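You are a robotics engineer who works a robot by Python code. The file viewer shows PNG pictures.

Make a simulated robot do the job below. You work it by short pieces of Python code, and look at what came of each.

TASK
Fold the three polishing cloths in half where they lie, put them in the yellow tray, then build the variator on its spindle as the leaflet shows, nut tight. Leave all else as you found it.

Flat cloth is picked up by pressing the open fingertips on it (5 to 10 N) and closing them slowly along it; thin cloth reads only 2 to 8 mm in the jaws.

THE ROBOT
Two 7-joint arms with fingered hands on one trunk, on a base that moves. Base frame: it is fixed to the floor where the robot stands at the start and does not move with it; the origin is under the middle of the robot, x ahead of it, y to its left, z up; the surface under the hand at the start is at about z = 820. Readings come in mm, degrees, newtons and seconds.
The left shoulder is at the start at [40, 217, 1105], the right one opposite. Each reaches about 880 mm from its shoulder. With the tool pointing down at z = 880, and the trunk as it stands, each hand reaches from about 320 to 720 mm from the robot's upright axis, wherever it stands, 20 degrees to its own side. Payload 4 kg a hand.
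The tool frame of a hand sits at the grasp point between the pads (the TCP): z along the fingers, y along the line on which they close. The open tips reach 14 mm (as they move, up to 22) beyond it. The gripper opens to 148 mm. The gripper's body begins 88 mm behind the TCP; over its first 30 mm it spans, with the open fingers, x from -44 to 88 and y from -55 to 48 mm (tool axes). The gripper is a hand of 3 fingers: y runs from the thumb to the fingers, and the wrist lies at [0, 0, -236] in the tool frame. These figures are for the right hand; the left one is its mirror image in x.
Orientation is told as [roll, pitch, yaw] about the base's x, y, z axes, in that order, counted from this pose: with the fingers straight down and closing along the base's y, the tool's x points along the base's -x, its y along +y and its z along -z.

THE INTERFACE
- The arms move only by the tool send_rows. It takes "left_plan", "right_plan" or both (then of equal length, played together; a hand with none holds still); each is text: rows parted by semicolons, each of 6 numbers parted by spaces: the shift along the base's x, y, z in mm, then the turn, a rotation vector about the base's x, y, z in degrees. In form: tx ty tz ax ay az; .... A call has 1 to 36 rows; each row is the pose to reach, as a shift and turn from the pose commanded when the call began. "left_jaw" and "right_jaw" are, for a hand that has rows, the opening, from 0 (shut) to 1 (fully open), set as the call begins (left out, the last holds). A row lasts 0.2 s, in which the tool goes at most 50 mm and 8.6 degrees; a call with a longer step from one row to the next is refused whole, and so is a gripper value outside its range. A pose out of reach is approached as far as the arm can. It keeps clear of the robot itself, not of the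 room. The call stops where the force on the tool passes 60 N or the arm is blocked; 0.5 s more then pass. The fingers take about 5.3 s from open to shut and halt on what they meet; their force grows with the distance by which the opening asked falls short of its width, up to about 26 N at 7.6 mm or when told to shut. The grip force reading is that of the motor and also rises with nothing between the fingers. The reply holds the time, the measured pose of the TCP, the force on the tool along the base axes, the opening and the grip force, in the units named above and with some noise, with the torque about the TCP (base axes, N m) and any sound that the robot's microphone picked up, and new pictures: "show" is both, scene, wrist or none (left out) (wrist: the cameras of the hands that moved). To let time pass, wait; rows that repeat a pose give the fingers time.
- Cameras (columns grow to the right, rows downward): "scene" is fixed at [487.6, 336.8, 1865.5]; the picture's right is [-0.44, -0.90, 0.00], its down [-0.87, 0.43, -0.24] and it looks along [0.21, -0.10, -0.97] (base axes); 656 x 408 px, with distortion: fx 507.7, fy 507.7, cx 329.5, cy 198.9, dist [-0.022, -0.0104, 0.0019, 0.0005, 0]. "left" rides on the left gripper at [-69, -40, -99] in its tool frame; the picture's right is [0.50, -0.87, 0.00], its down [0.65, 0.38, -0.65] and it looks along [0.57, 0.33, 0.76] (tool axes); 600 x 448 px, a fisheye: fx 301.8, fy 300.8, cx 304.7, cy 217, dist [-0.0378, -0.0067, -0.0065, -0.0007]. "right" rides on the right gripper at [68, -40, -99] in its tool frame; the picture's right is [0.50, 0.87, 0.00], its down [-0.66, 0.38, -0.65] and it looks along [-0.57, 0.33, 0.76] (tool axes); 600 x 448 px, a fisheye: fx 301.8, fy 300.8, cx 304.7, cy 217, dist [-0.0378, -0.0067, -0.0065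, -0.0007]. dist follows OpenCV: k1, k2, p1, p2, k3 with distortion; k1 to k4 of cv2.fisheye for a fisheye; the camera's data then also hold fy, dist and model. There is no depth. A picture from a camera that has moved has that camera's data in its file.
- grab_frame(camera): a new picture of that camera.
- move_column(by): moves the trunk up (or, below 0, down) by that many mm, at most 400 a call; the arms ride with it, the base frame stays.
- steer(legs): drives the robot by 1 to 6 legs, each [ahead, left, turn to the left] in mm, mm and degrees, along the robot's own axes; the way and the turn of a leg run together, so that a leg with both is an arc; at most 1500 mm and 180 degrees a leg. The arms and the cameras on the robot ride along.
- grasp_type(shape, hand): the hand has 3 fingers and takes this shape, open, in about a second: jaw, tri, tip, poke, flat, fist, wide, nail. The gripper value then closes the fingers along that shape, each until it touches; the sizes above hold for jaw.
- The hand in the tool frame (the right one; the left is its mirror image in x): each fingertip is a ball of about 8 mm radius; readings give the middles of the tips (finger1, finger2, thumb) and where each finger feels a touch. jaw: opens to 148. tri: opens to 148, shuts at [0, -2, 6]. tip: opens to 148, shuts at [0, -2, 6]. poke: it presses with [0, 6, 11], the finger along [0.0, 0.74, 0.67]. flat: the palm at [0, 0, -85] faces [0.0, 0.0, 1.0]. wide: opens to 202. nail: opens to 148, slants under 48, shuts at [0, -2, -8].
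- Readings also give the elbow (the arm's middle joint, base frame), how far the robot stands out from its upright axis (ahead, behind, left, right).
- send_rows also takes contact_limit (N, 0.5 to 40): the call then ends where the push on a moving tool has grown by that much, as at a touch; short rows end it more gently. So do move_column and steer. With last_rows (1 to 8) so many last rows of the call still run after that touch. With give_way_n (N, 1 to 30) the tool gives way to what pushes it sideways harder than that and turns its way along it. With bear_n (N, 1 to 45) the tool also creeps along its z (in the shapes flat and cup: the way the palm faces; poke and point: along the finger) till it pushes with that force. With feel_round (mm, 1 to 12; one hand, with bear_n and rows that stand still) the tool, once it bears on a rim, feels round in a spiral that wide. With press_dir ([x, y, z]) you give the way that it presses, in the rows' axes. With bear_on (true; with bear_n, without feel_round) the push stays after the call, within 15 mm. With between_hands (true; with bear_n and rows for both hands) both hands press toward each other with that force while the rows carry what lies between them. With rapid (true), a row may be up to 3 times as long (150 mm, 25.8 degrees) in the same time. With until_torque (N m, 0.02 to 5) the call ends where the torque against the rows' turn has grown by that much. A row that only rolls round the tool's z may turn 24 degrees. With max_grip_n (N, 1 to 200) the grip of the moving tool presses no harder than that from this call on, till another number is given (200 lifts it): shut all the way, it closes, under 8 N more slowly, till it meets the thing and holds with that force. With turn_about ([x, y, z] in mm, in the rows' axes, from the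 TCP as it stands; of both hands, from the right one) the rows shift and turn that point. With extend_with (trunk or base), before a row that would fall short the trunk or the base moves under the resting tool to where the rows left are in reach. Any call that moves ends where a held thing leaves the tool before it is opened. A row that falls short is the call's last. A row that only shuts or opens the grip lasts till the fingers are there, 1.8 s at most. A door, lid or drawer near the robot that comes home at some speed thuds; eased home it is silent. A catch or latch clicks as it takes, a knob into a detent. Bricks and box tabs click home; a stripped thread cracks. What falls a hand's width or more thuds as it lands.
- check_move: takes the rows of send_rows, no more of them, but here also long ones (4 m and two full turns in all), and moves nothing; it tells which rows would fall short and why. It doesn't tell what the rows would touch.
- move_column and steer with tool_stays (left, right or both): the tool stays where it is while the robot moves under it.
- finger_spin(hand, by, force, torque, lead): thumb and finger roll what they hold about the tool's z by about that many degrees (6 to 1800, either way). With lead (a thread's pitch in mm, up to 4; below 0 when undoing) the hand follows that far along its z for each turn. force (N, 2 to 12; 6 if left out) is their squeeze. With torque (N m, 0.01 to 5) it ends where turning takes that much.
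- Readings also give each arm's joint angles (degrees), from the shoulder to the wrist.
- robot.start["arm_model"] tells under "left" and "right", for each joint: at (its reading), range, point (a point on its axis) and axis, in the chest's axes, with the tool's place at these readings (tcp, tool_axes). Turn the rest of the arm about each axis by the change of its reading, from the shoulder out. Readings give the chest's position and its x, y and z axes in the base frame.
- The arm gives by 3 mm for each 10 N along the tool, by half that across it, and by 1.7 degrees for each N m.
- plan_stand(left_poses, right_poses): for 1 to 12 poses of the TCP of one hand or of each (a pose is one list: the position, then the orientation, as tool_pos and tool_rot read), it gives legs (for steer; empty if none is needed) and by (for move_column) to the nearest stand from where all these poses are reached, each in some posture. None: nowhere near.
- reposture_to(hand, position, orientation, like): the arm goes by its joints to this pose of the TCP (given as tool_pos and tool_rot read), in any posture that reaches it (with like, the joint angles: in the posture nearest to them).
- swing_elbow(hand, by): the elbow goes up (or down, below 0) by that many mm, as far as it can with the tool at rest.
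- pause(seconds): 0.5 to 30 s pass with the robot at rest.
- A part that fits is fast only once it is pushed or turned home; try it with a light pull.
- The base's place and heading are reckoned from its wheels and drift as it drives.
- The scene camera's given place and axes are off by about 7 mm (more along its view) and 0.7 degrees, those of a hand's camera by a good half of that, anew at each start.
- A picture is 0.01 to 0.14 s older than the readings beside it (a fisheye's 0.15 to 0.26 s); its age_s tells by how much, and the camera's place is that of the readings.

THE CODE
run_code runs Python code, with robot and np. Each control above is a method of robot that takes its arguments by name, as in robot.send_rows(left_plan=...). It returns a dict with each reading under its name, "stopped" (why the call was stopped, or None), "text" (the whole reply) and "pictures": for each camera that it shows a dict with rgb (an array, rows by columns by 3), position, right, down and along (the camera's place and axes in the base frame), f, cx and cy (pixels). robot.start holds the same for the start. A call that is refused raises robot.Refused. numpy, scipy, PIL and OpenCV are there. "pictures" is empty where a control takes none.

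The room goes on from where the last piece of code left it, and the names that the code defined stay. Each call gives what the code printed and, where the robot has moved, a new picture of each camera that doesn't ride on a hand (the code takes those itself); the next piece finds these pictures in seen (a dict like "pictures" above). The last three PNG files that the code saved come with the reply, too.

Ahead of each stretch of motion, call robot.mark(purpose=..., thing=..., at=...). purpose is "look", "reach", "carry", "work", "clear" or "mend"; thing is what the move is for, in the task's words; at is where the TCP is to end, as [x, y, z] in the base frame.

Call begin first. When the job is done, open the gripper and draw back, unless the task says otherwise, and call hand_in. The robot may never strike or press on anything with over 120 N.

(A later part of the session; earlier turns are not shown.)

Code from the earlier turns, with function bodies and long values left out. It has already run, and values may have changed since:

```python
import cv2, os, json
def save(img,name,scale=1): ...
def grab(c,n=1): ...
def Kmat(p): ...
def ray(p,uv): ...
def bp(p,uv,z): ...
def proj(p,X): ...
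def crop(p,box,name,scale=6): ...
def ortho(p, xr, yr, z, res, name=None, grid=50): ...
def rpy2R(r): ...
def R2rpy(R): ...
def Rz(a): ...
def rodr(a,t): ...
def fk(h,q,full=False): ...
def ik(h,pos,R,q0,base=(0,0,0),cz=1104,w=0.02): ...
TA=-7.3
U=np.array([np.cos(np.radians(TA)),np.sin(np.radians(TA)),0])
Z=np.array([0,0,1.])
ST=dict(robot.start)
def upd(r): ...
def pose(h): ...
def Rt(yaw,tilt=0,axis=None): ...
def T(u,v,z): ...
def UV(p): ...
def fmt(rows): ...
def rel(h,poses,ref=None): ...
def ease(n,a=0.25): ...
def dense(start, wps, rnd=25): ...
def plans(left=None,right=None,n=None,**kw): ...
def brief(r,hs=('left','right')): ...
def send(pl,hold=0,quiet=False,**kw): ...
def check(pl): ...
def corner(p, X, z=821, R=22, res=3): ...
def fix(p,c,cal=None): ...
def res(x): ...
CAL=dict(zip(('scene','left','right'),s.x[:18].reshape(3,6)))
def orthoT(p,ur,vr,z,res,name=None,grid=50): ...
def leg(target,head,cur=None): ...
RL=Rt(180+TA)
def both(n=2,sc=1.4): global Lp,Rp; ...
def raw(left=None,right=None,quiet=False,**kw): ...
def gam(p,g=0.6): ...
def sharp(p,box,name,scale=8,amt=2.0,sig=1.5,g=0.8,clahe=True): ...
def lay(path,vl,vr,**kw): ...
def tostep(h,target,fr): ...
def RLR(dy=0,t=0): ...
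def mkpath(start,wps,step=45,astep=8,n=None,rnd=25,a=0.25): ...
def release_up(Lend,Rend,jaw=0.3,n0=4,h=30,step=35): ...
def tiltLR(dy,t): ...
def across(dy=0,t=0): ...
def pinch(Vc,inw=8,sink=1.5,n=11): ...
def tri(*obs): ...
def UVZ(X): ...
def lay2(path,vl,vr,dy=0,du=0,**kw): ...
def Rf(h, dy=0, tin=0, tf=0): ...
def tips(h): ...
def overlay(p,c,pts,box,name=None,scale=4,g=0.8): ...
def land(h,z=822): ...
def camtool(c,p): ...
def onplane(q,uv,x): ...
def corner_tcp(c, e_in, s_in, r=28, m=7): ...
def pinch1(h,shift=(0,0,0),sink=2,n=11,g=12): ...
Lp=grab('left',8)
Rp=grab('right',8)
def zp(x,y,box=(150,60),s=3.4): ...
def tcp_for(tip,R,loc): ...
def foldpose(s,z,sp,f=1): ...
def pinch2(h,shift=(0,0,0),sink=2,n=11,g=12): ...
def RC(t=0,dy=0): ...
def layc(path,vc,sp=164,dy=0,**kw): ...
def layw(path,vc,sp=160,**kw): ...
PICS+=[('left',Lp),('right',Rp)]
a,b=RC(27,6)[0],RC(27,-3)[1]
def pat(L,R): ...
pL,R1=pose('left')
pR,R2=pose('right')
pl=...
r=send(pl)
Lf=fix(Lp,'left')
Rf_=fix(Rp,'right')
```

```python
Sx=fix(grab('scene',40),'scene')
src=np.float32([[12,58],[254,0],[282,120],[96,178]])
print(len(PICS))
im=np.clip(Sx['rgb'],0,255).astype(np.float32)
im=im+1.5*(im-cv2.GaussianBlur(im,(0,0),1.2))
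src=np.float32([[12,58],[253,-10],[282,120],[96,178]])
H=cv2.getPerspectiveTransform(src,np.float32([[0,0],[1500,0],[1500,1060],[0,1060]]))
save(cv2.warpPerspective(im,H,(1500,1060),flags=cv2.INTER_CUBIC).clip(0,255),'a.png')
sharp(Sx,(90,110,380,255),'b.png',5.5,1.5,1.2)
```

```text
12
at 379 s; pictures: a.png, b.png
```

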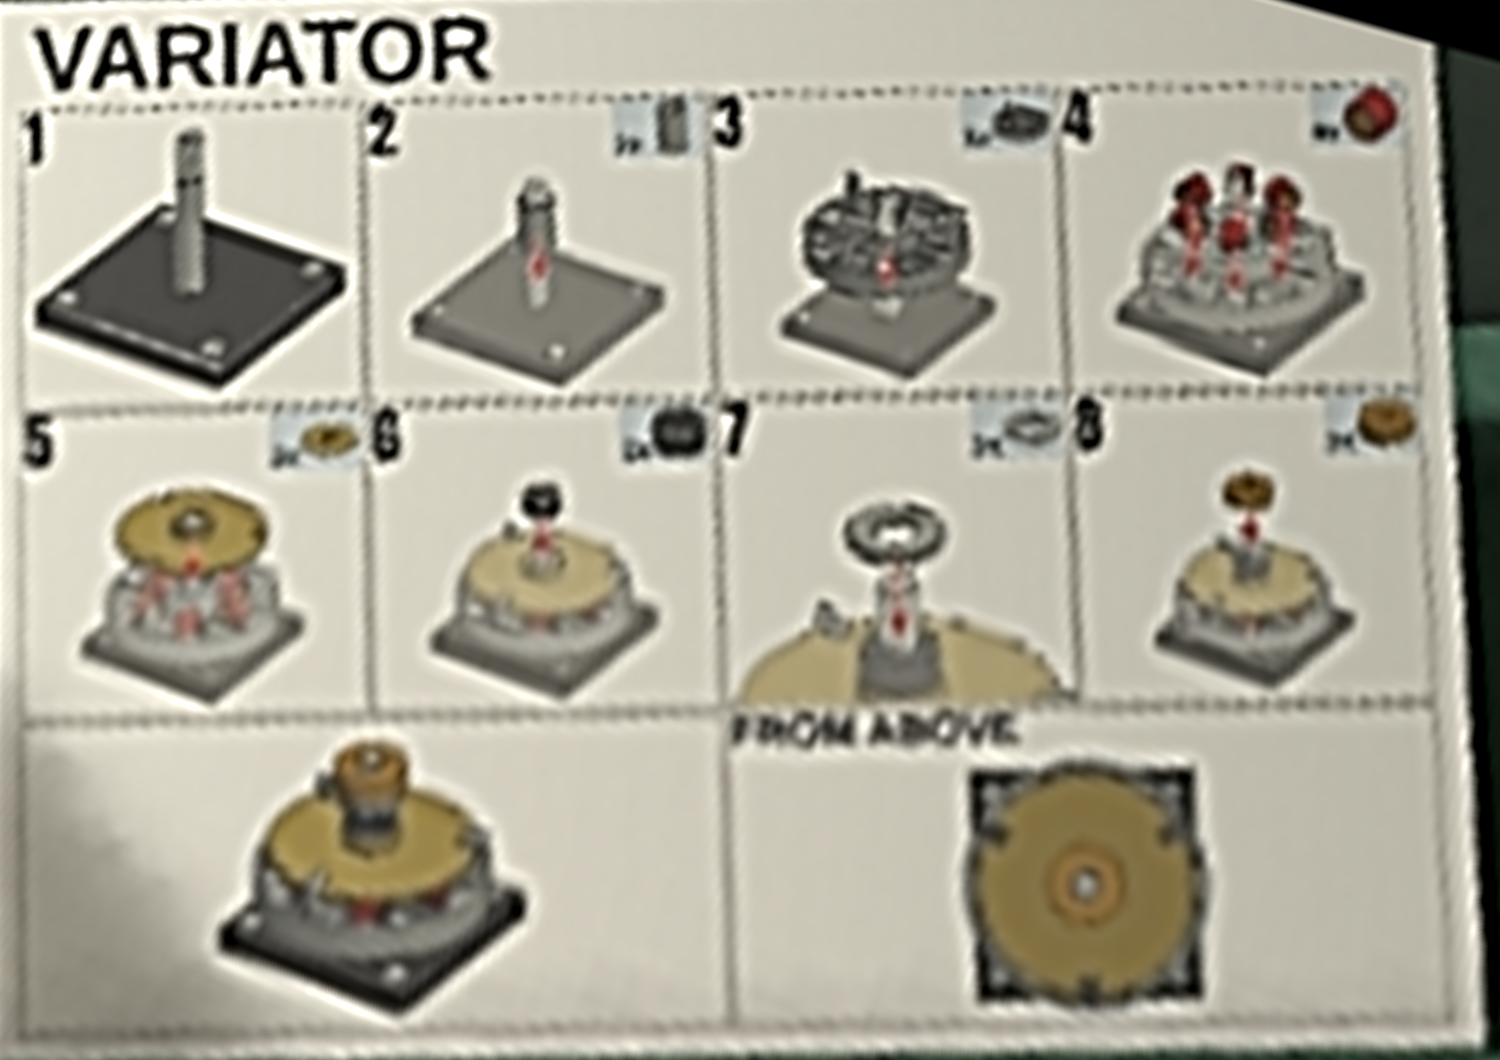

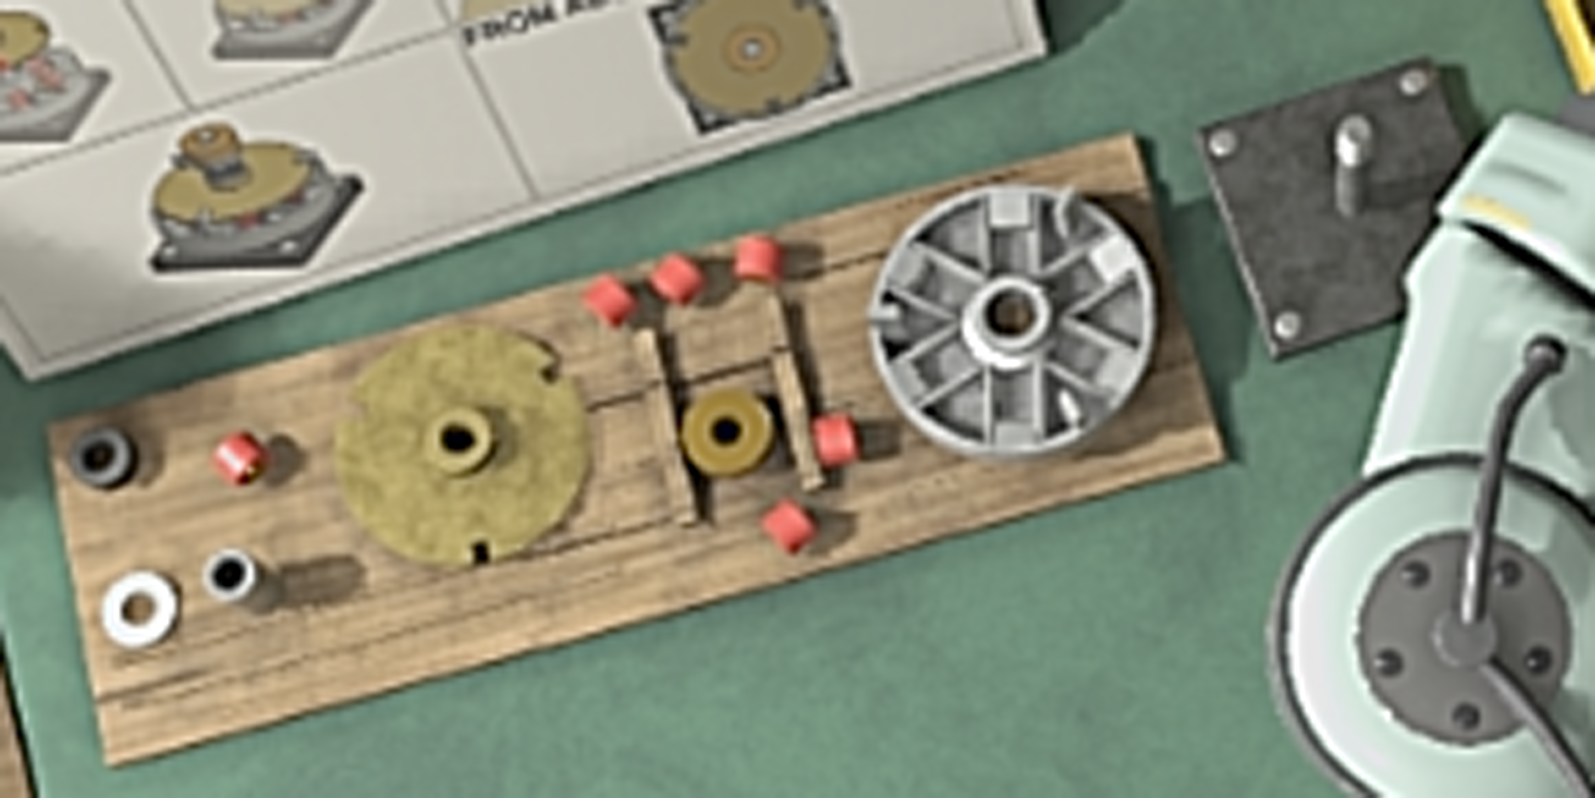

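```python
def view(p,cam,X,half,n=400,up=Z,g=0.8,amt=1.2):
    # virtual pinhole close-up centred on X, 'half' mm each way
    q=fix(p,cam) if cam else p
    o=np.array(q['position']); d=np.array(X)-o; D=np.linalg.norm(d); d/=D
    rt=np.cross(d,up); 
    if np.linalg.norm(rt)<0.2: rt=np.cross(d,U)
    rt/=np.linalg.norm(rt); dn=np.cross(d,rt)
    s=(np.arange(n)+.5-n/2)/(n/2)*half
    A,B=np.meshgrid(s,s)
    P_=np.array(X)+A.ravel()[:,None]*rt+B.ravel()[:,None]*dn
    uv=proj(q,P_).astype(np.float32)
    im=np.clip(q['rgb'],0,255).astype(np.float32); im=im+amt*(im-cv2.GaussianBlur(im,(0,0),1.3))
    out=cv2.remap(im,uv[:,0].reshape(n,n),uv[:,1].reshape(n,n),cv2.INTER_CUBIC)
    hi=max(np.percentile(out,99.7),60)
    out=(255*np.clip(out/hi,0,1)**g).astype(np.uint8)
    vc=dict(o=o,d=d,rt=rt,dn=dn,D=D,half=half,n=n)
    return out,vc
def vproj(vc,P_):
    P_=np.array(P_,float).reshape(-1,3)-vc['o']; z=P_@vc['d']; k=vc['n']/2/vc['half']*vc['D']
    return np.stack([P_@vc['rt']/z*k+vc['n']/2-.5,P_@vc['dn']/z*k+vc['n']/2-.5],1)
def vray(vc,xy):
    k=vc['n']/2/vc['half']*vc['D']
    d=vc['d']+vc['rt']*(xy[0]+.5-vc['n']/2)/k+vc['dn']*(xy[1]+.5-vc['n']/2)/k
    return vc['o'],d/np.linalg.norm(d)
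def vtri(*obs):
    A=np.zeros((3,3)); b=np.zeros(3); L=[]
    for vc,xy in obs:
        o,d=vray(vc,xy); M=np.eye(3)-np.outer(d,d); A+=M; b+=M@o; L.append((M,o))
    X=np.linalg.solve(A,b); return X,[round(float(np.linalg.norm(M@(X-o))),2) for M,o in L]
def vbp(vc,xy,z):
    o,d=vray(vc,xy); return o+d*(z-o[2])/d[2]
def circ(c,r,n=48,ax=Z):
    a=np.linspace(0,2*np.pi,n,endpoint=False); ax=np.array(ax,float); e1=np.cross(ax,Z if abs(ax[2])<0.9 else U); e1/=np.linalg.norm(e1); e2=np.cross(ax,e1)
    return np.array(c)+r*(np.cos(a)[:,None]*e1+np.sin(a)[:,None]*e2)
def draw(im,vc,P_,col=(255,0,255),r=1):
    for x,y in vproj(vc,P_):
        if abs(x)<5000 and abs(y)<5000: cv2.circle(im,(int(round(x*16)),int(round(y*16))),int(r*16),col,-1,cv2.LINE_AA,4)
def grid(ims,name,cols=4):
    ims=list(ims)
    while len(ims)%cols: ims.append(np.zeros_like(ims[0]))
    save(np.vstack([np.hstack(ims[i:i+cols]) for i in range(0,len(ims),cols)]),name)
def multi(srcs,X,half,name,n=400,cols=4,pts=None,**kw):
    ims=[];vcs=[]
    for cam,p in srcs:
        im,vc=view(p,cam,X,half,n,**kw); im=np.ascontiguousarray(im)
        if pts is not None: draw(im,vc,pts)
        cv2.putText(im,str(len(ims)),(4,16),0,0.5,(0,255,255),1)
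        ims.append(im); vcs.append(vc)
    grid(ims,name,cols); return vcs
SRC=[(None,Sx)]+[PICS[i] for i in (0,1,2,3,6,7,8,9,10,11)]
VS=multi(SRC,T(400,722,850),62,'a.png')
VP=multi(SRC,T(383,397,850),75,'b.png')
```

```text
at 379 s; pictures: a.png, b.png
```

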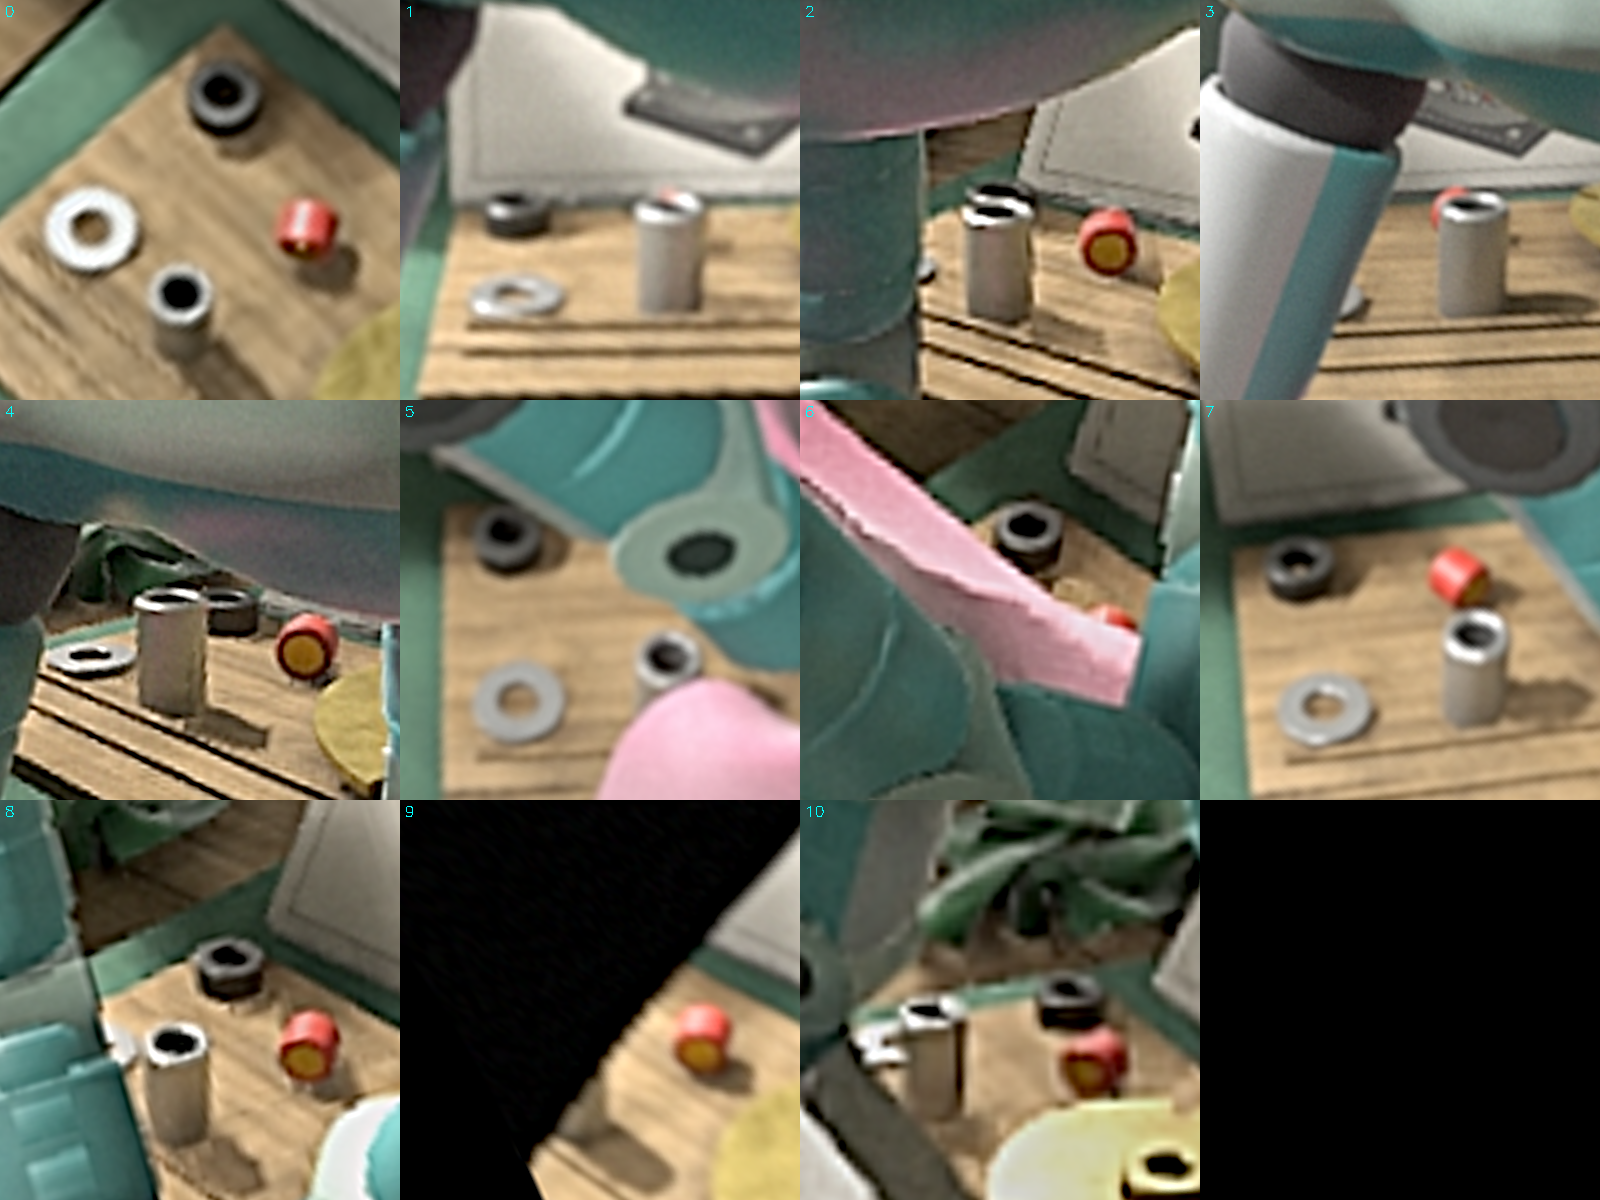

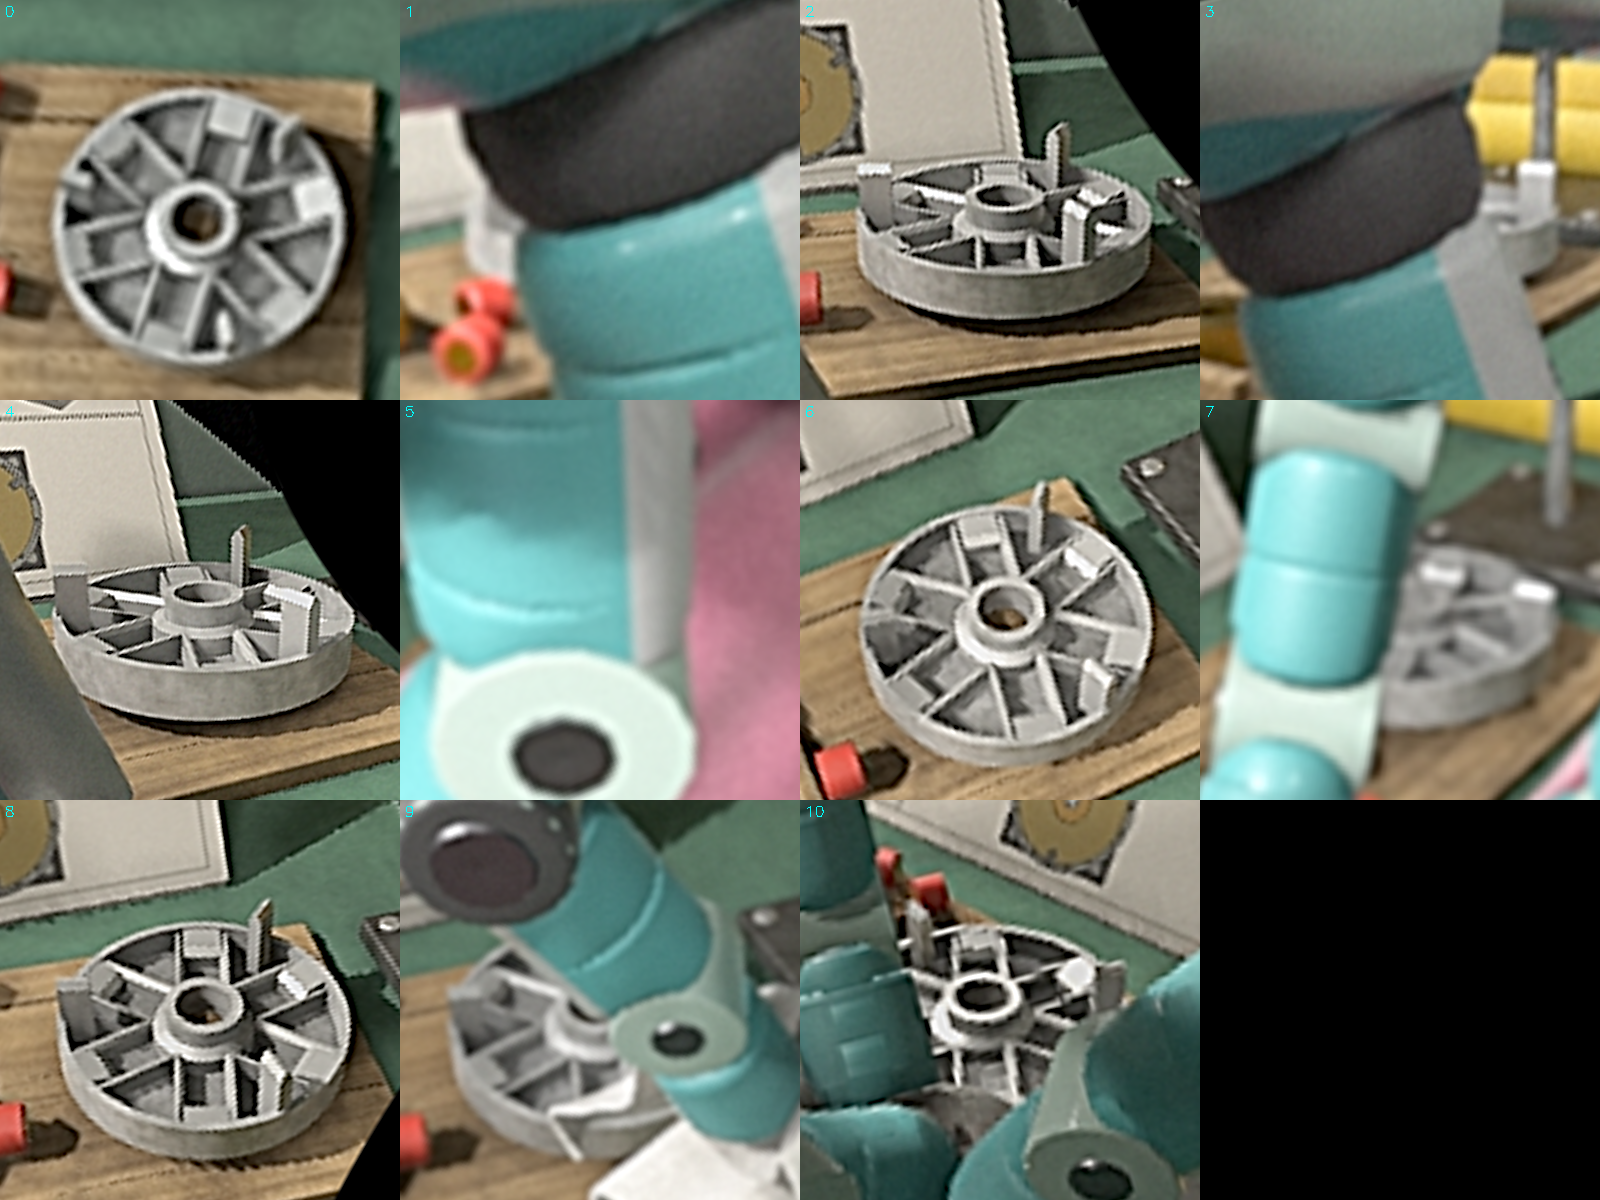

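```python
def mt(vcs,d,n=400,cols=4,name=''):
    obs=[(vcs[i],(x-(i%cols)*n,y-(i//cols)*n)) for i,(x,y) in d.items()]
    X,e=vtri(*obs); print(name,UVZ(X),e); return X
sl_top=mt(VS,{0:(181,293),1:(670,207),2:(998,212),3:(1473,204),4:(171,600),5:(667,657),7:(1476,636),8:(176,1042)},name='sleeve top')
wa=mt(VS,{0:(91,229),1:(517,294),4:(91,656),5:(518,700),7:(1325,706)},name='washer top')
spc=mt(VS,{0:(223,92),1:(518,204),2:(1000,192),5:(508,532),6:(1028,525),7:(1300,560),8:(229,956)},name='spacer top')
ro=mt(VS,{0:(308,228),2:(1109,241),4:(306,646),7:(1460,577),8:(309,1047),9:(703,1040)},name='roller')
hub=mt(VP,{0:(199,217),2:(1005,197),4:(208,593),6:(1009,604),8:(207,1004),10:(983,996)},name='hub top')
l1=mt(VP,{0:(291,122),2:(1061,125),4:(244,527),6:(1042,483),8:(267,903)},name='lug far')
l2=mt(VP,{0:(76,180),2:(875,168),4:(70,567),8:(73,982)},name='lug left')
l3=mt(VP,{0:(224,324),2:(1077,207),4:(298,594),6:(1097,667),8:(272,1060)},name='lug near')
```

```text
sleeve top [371.7 704.4 857.5] [2.15, 0.78, 0.61, 1.12, 0.94, 1.06, 0.82, 0.69]
washer top [378.2 749.  829.5] [1.96, 1.17, 0.84, 1.41, 1.06]
spacer top [439.6 747.6 836.5] [1.87, 1.55, 0.45, 0.8, 1.26, 0.87, 0.69]
roller [421.1 695.7 835.4] [1.08, 0.96, 0.83, 1.34, 1.18, 1.2]
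hub top [374.8 397.3 855.4] [0.57, 1.05, 0.18, 1.2, 0.67, 0.83]
lug far [409.  363.  868.5] [1.54, 0.62, 0.98, 1.88, 1.05]
lug left [384.9 443.2 868.1] [0.99, 0.93, 1.36, 1.1]
lug near [330.6 387.9 867.6] [1.39, 0.88, 0.73, 0.87, 0.71]
at 379 s; pictures: none, as the robot has not moved
```

```python
SR2=[(None,Sx)]+[PICS[i] for i in (1,3,7,8,9,10,11)]
VN=multi(SR2,T(388,512,838),80,'a.png')
VR=multi(SR2,T(400,613,835),62,'b.png')
VX=multi([(None,Sx),PICS[7],PICS[9],PICS[10],PICS[11],('left',Lp),('right',Rp),PICS[8]],T(384,255,860),75,'o.png')
```

```text
at 379 s; pictures: a.png, b.png, o.png
```

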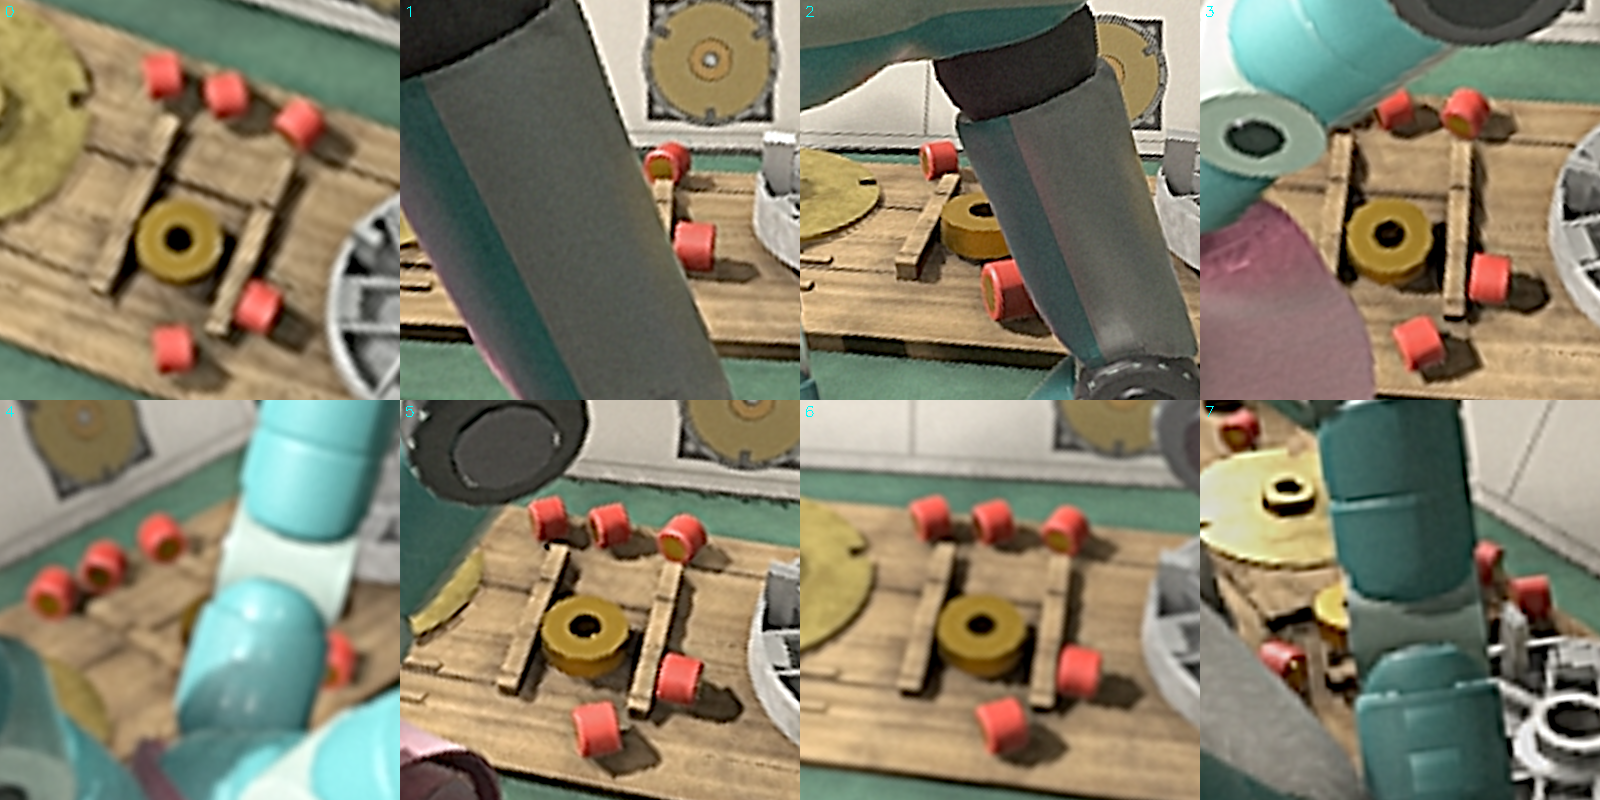

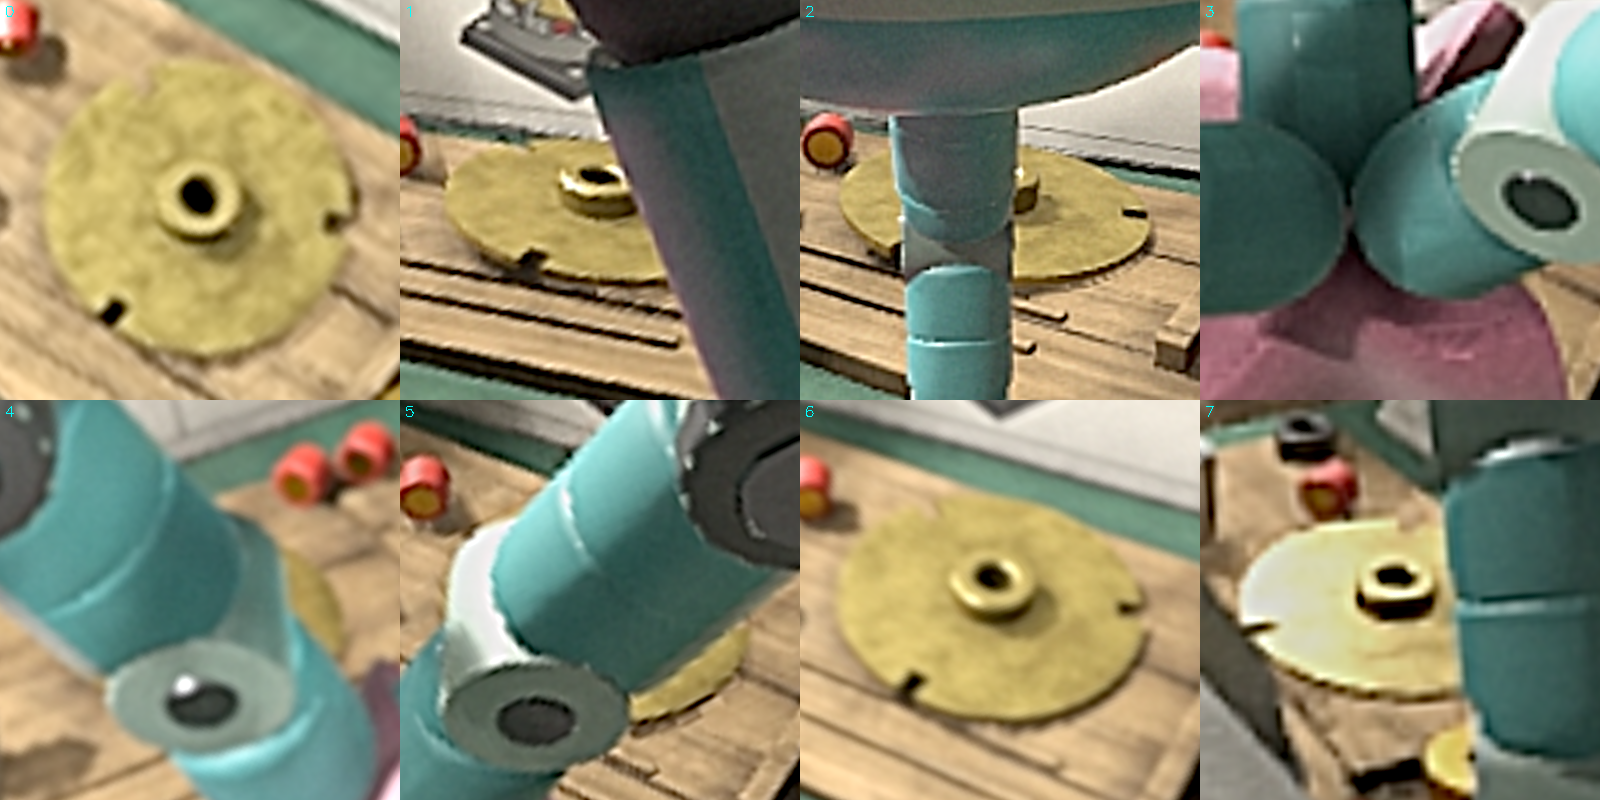

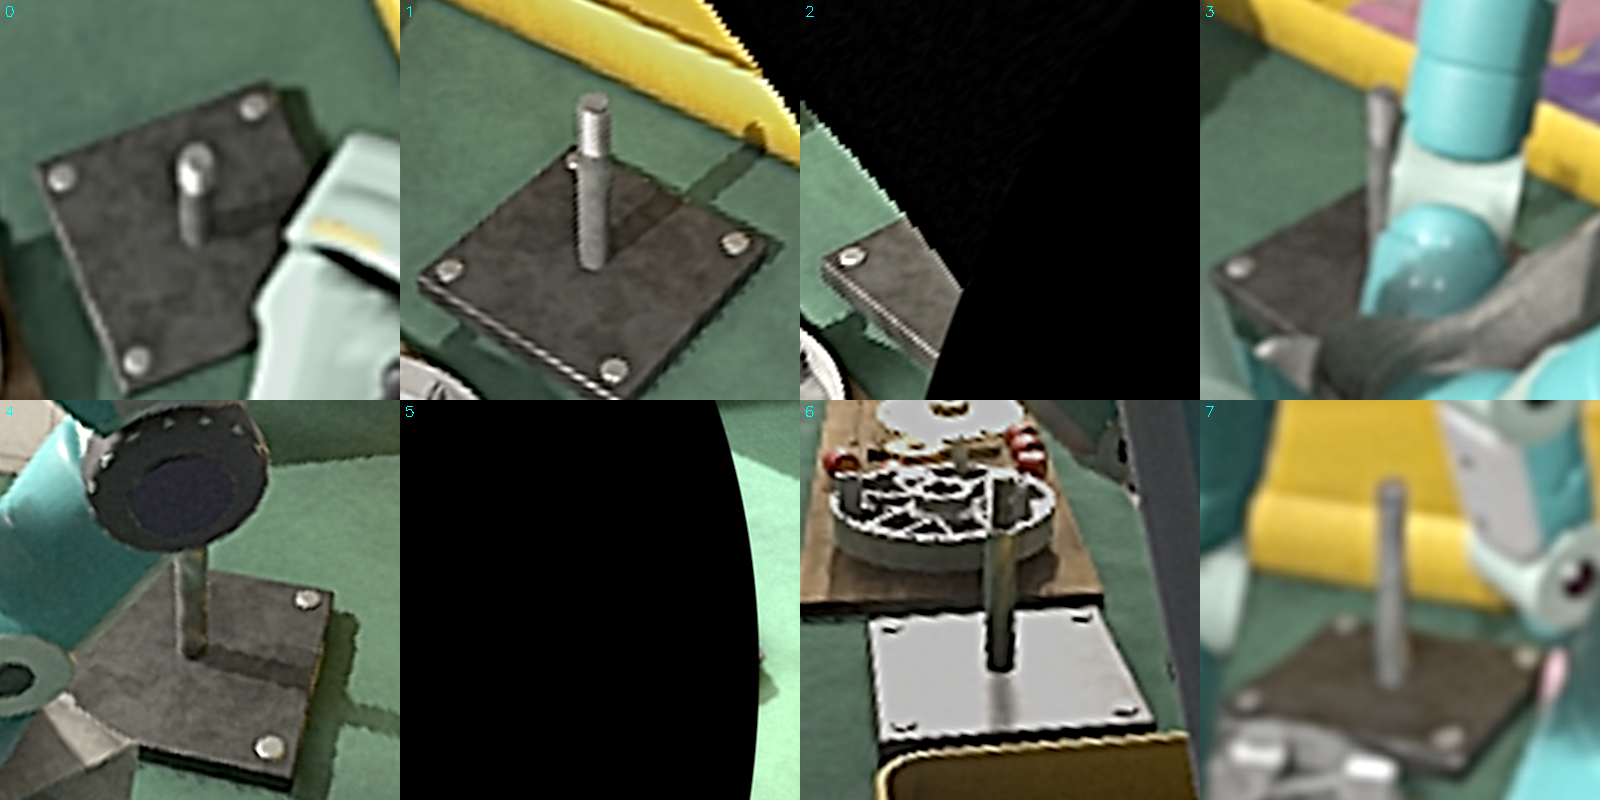

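```python
nut=mt(VN,{0:(179,237),2:(981,210),3:(1389,233),5:(585,625),6:(981,625)},name='nut top')
RO=[]
RO.append(mt(VN,{0:(174,349),3:(1419,342),5:(598,728),6:(1003,725)},name='r near'))
RO.append(mt(VN,{0:(257,306),1:(696,246),3:(1490,277),5:(679,678),6:(1081,671)},name='r rail'))
RO.append(mt(VN,{0:(300,124),1:(667,163),3:(1467,113),4:(161,538),5:(682,538),6:(1065,530)},name='r far R'))
RO.append(mt(VN,{0:(226,94),4:(104,565),5:(610,526),6:(993,521)},name='r far M'))
RO.append(mt(VN,{0:(163,76),2:(938,160),4:(51,591),5:(548,519),6:(931,517)},name='r far L'))
RO.append(ro)
x=mt(VN,{0:(217,328),3:(1456,312),5:(637,707),6:(1042,702)},name='rail R near')
x=mt(VN,{0:(103,285),2:(908,263),5:(509,682),6:(912,686)},name='rail L near')
rp=mt(VR,{0:(198,195),1:(601,176),6:(992,576),7:(1395,576)},name='ramp hub top')
n1=mt(VR,{0:(118,305),1:(538,254),6:(915,677),7:(1272,627)},name='notch near inner')
n2=mt(VR,{0:(327,220),2:(1123,211),6:(1119,607)},name='notch right inner')
spt=mt(VX,{0:(197,158),1:(594,102),3:(1382,94),7:(1392,486)},name='spindle top')
spf=mt(VX,{0:(195,238),1:(595,262),4:(192,649),6:(1000,665),7:(1391,681)},name='spindle foot')
# leaflet
for nm,uv in [('BL',(96,178)),('BR',(281,120))]: print(nm,UVZ(bp(Sx,uv,822)))
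X,e=tri((Sx,(12,58)),(fix(PICS[8][1],'left'),(599,262))); print('TL?',UVZ(X),e)
X,e=tri((Sx,(226.6,118.7)),(fix(PICS[9][1],'right'),((967-840)/1.4,224/1.4)),(fix(PICS[11][1],'right'),((1159-840)/1.4,403/1.4))); print('from above centre',UVZ(X),e)
X,e=tri((Sx,(186,98)),(fix(PICS[9][1],'right'),((958-840)/1.4,322/1.4))); print('pic7',UVZ(X),e)
```

```text
nut top [369.7 515.8 842. ] [1.62, 1.56, 0.56, 1.42, 1.6]
r near [326.4 503.  838.1] [1.29, 0.61, 1.47, 2.19]
r rail [354.3 476.6 836.5] [1.09, 1.53, 0.64, 0.43, 2.07]
r far R [434.3 484.9 834.8] [1.72, 1.09, 0.72, 1.47, 1.15, 2.88]
r far M [436.9 517.5 835.1] [1.49, 0.87, 1.65, 2.23]
r far L [437.1 545.3 835.2] [2.65, 0.4, 2.05, 1.62, 1.97]
rail R near [340.6 490.  834.6] [1.21, 0.62, 0.58, 2.07]
rail L near [343.4 538.9 834.2] [1.44, 0.64, 0.56, 1.71]
ramp hub top [398.2 612.9 844.2] [0.75, 1.1, 2.16, 0.45]
notch near inner [357.7 617.5 835.4] [1.13, 0.78, 2.33, 0.62]
notch right inner [415.  577.7 832.7] [1.64, 0.38, 1.49]
spindle top [385.7 257.4 905.7] [2.59, 1.85, 3.24, 0.52]
spindle foot [383.9 258.9 829.2] [3.21, 0.58, 1.78, 1.26, 2.0]
BL [483.8 767.8 822. ]
BR [482.3 349.5 822. ]
TL? [ 679.9  803.1 1024.8] [5.903482860489929, 5.903482860489705]
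from above centre [504.  459.5 865.6] [0.4890456706320219, 1.2679580600010747, 1.1468965163199996]
pic7 [543.2 518.8 930.2] [2.017988400796386, 2.017988400796384]
at 379 s; pictures: none, as the robot has not moved
```

```python
orthoT(Sx,(-350,50),(-300,300),820,1.8,'a.png',50)
def reach(bu,bv,hd,items,h='right'):
    b=T(bu,bv,0); base=(b[0],b[1],TA+hd); q0=[92,20,-92,70,-120,105,80]; out=[]
    for nm,p,dy in items:
        q,ep,ea=ik(h,T(*p),Rt(TA+dy),q0,base); out.append((nm,q.round(0).astype(int).tolist(),round(float(ep),1)))
    return out
items=[('sleeve',(372,704,847),20),('spacer',(440,748,840),60),('washer',(378,749,835),30),('r1',(437,545,842),30),('r2',(434,485,842),30),('rn',(326,503,842),30),('pulley',(375,397,849),15),('spindle',(385,258,960),30),('spindle',(385,258,847),30),('pocket',(412,240,860),30)]
for st in [(-254,640,30),(-254,620,30),(-254,620,40)]:
    print(st)
    for o in reach(*st,items): print('  ',o)
```

```text
(-254, 640, 30)
   ('sleeve', [88, 37, -90, 78, -125, 107, 107], 0.0)
   ('spacer', [89, 22, -96, 43, -118, 103, 49], 0.0)
   ('washer', [87, 30, -92, 69, -124, 104, 96], 0.0)
   ('r1', [89, 53, -95, 72, -121, 103, 77], 0.0)
   ('r2', [90, 60, -95, 75, -121, 103, 73], 0.0)
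   ('rn', [88, 69, -93, 106, -124, 104, 94], 0.0)
   ('pulley', [90, 77, -94, 92, -123, 104, 87], 0.0)
   ('spindle', [110, 84, -95, 75, -140, 132, 32], 0.0)
   ('spindle', [91, 86, -95, 77, -122, 104, 49], 0.0)
   ('pocket', [93, 82, -96, 66, -122, 106, 41], 0.0)
(-254, 620, 30)
   ('sleeve', [88, 34, -90, 75, -125, 107, 107], 0.0)
   ('spacer', [89, 17, -96, 36, -118, 103, 47], 0.0)
   ('washer', [87, 26, -92, 65, -124, 104, 96], 0.0)
   ('r1', [89, 50, -94, 71, -121, 103, 79], 0.0)
   ('r2', [90, 58, -95, 75, -121, 103, 75], 0.0)
   ('rn', [88, 66, -93, 105, -124, 104, 96], 0.0)
   ('pulley', [90, 75, -94, 93, -123, 104, 90], 0.0)
   ('spindle', [110, 83, -96, 77, -139, 132, 36], 0.0)
   ('spindle', [91, 85, -95, 80, -122, 104, 53], 0.0)
   ('pocket', [93, 81, -96, 69, -122, 106, 44], 0.0)
(-254, 620, 40)
   ('sleeve', [87, 50, -89, 87, -126, 107, 112], 0.0)
   ('spacer', [90, 37, -96, 58, -119, 102, 59], 0.0)
   ('washer', [87, 43, -91, 78, -125, 105, 103], 0.0)
   ('r1', [89, 67, -94, 82, -122, 103, 83], 0.0)
   ('r2', [90, 74, -95, 84, -122, 103, 78], 0.0)
   ('rn', [89, 82, -94, 112, -124, 103, 98], 0.0)
   ('pulley', [90, 91, -94, 99, -124, 105, 90], 0.0)
   ('spindle', [82, 99, -67, 82, -141, 135, 33], 0.0)
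   ('spindle', [87, 100, -92, 85, -121, 103, 52], 0.0)
   ('pocket', [88, 97, -90, 74, -123, 107, 43], 0.0)
at 379 s; pictures: a.png
```

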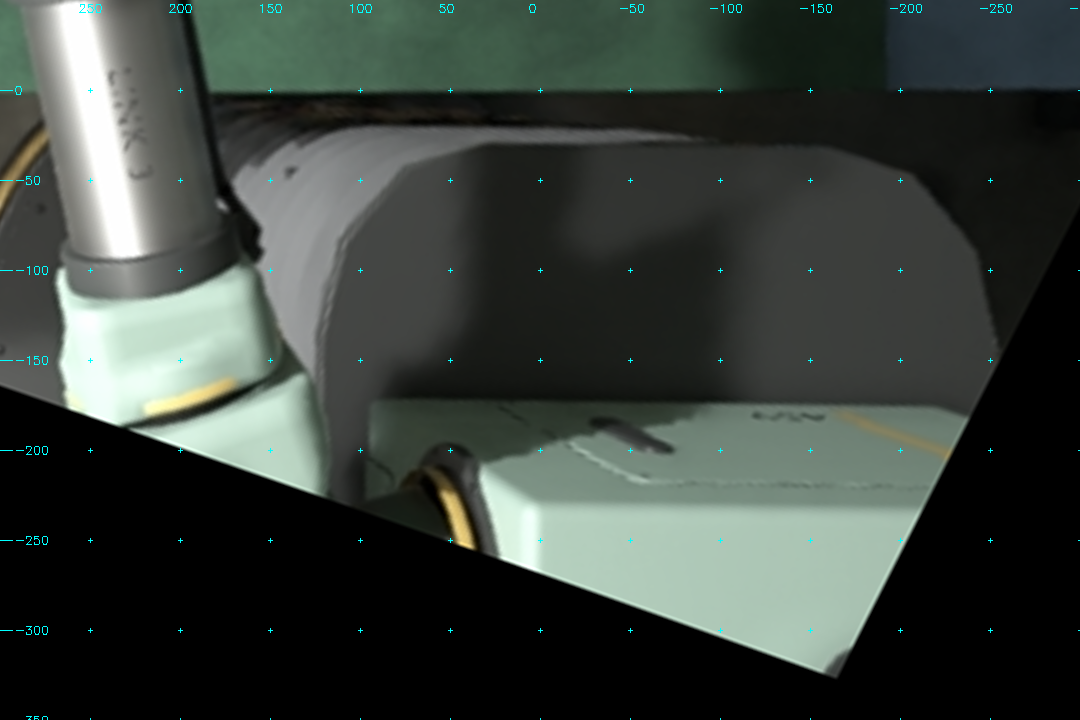

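```python
robot.mark(purpose='reach',thing='sleeve of the variator',at=list(map(float,T(372,704,847))))
bu,bv=UV(np.r_[ST['robot x, y, heading'][:2],0])
pl=plans(left=[(T(300,160,1010),RC(8,22)[0]),(T(bu+380,bv+250,1020),RL)],right=[(T(bu+505,bv-215,975),Rt(TA-10))],step=42,rnd=40)
r=send(pl,right_jaw=0.27,left_jaw=0.27)
x,y,h=ST['robot x, y, heading']
p1=T(-266,440,0); p2=T(-254,635,0)
legs=[leg(p1,TA),leg(p2,TA+30,cur=(p1[0],p1[1],TA))]; print(legs)
r=upd(robot.steer(legs=legs)); brief(r)
print(ST['robot x, y, heading'], UV(np.r_[ST['robot x, y, heading'][:2],0]),UVZ(pose('left')[0]),UVZ(pose('right')[0]))
both(8)
S=fix(grab('scene',8),'scene')
orthoT(S,(300,700),(-220,220),835,2.2,'a.png',50)
```

```text
t 381.8 stopped None
  left [573.2, 179.7, 1020.6] [0.4, 0.2, 172.5] F [4.8, 2.2, 2.7] T [-0.48, 0.79, -0.03] open 38.9 grip 0.1 q [109.0, 55.0, -82.5, 122.8, -114.1, 128.5, 115.0]
  right [638.2, -297.7, 975.0] [0.0, -0.1, -17.2] F [0.3, -0.6, -0.1] T [0.12, 0.04, 0.0] open 39.9 grip 0.0 q [102.1, 40.3, -88.3, 97.7, -121.4, 121.2, 116.3]
  extra {"left joints allow a turn about the tool's z of": [290.0, -80.0], "right joints allow a turn about the tool's z of": [80.0, -290.0]}
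[[-23.7, 439.3, 0.2], [62.8, 187.4, 30.0]]
t 386.7 stopped None
  left [492.1, 986.2, 1020.6] [0.4, 0.2, -157.8] F [2.2, 4.5, 1.4] T [-0.84, 0.3, -0.02] open 39.1 grip 0.1 q [109.0, 55.0, -82.5, 122.8, -114.1, 128.4, 115.1]
  right [785.2, 603.4, 975.1] [0.0, -0.1, 11.9] F [0.6, -0.3, -0.1] T [0.05, 0.07, 0.02] open 39.9 grip 0.1 q [102.1, 40.3, -88.3, 97.5, -121.5, 121.3, 116.6]
[235.5, 610.8, 22.1] [-253.0199217   635.77284086] [ -46.2 1040.7 1020.6] [293.2 698.3 975.1]
at 387 s; pictures: scene, w.png, a.png
```

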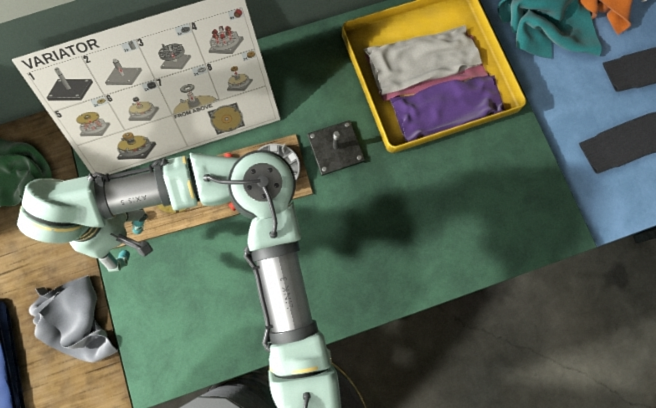

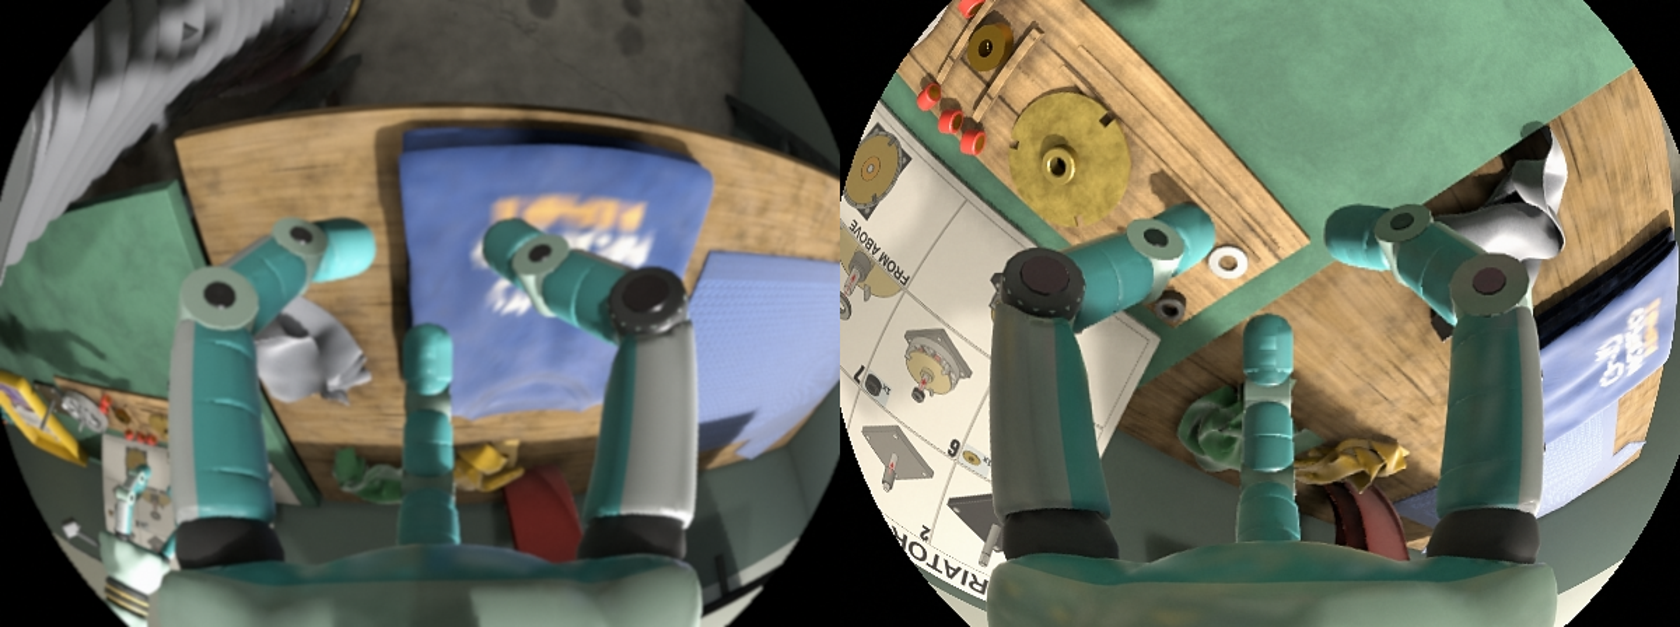

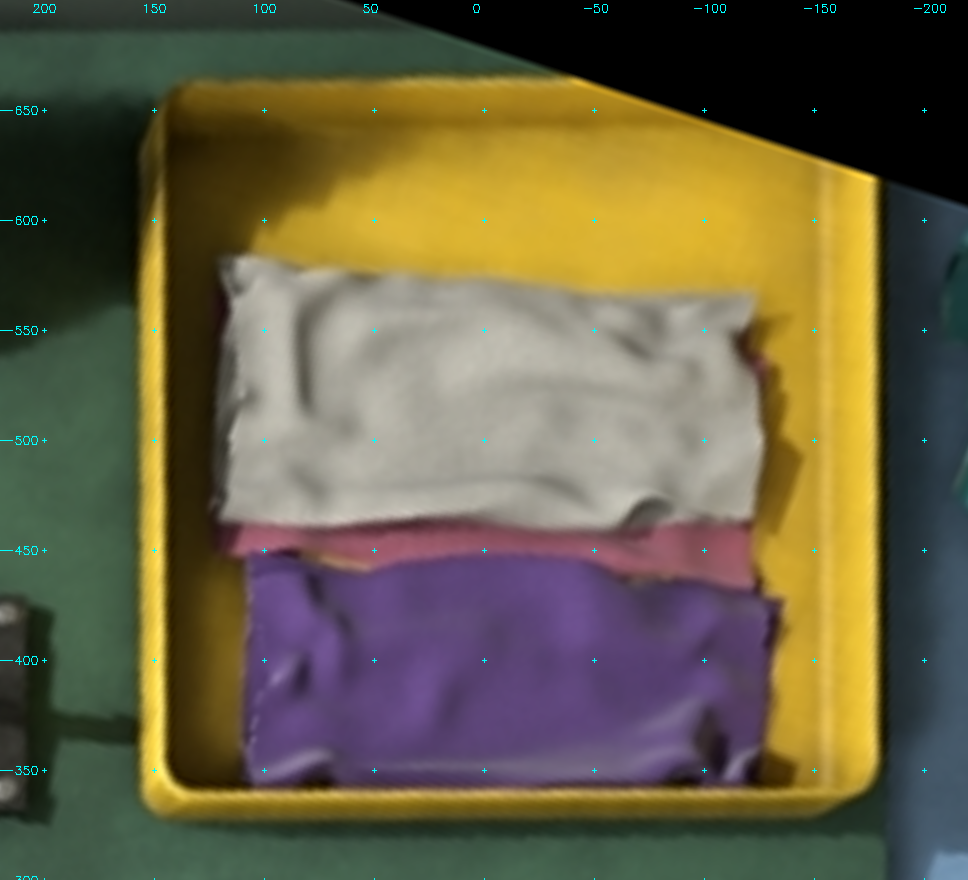

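```python
print(ST.keys())
print(CAL)
Rp=grab('right',8)
print(Rp.keys())
save(Rp['rgb'],'r.png') if False else None
```

```text
dict_keys(['stopped', 'text', 'clock', 'left_tool_pos', 'left_tool_rot', 'left_ft_force', 'left_ft_torque', 'left_opening', 'left_grip_force', 'left_shape', 'left_fingertips', 'left_joint angles', 'left_elbow', 'right_tool_pos', 'right_tool_rot', 'right_ft_force', 'right_ft_torque', 'right_opening', 'right_grip_force', 'right_shape', 'right_fingertips', 'right_joint angles', 'right_elbow', 'trunk travel left (down, up)', 'robot x, y, heading', 'stands out', 'chest position', 'chest axes', 'pictures', 'arm_model', "right joints allow a turn about the tool's z of", "left joints allow a turn about the tool's z of", 'left_mean force', 'right_mean force', 'stopped in row 5 (left hand)', 'stopped in row 4 (left hand)', 'stopped in row 6 (right hand)', 'stopped in row 5 (right hand)', 'right_touch', 'left_touch', 'stopped in row 8 (left hand)', 'stopped in row 9 (right hand)'])
{'scene': array([ 1.2984357 , -2.20392112, -3.91867655,  0.28293516,  0.29175238,
        0.09464797]), 'left': array([ 0.9951203 , -4.13826906, -3.90859676,  0.116217  ,  0.06987435,
       -0.02991589]), 'right': array([ 0.71775796, -0.59509403, -1.586     , -0.39660942,  0.47386776,
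       -0.3388524 ])}
dict_keys(['position', 'right', 'down', 'along', 'f', 'cx', 'cy', 'fy', 'dist', 'model', 'age_s', 'rgb'])
at 387 s; pictures: none, as the robot has not moved
```

```python
Sx=grab('scene',8)
Rf=fix(Rp,'right'); Sf=fix(Sx,'scene')
save(Rp['rgb'],'r.png',1.6)
orthoT(Rf,(280,500),(560,800),830,4,'o1.png',20)
orthoT(Sf,(250,520),(180,820),830,2,'o2.png',50)
print(UVZ(Rf['position']), UVZ(pose('right')[0]))
```

```text
[ 240.6  637.4 1074.6] [293.2 698.3 975.1]
at 387 s; pictures: r.png, o1.png, o2.png
```

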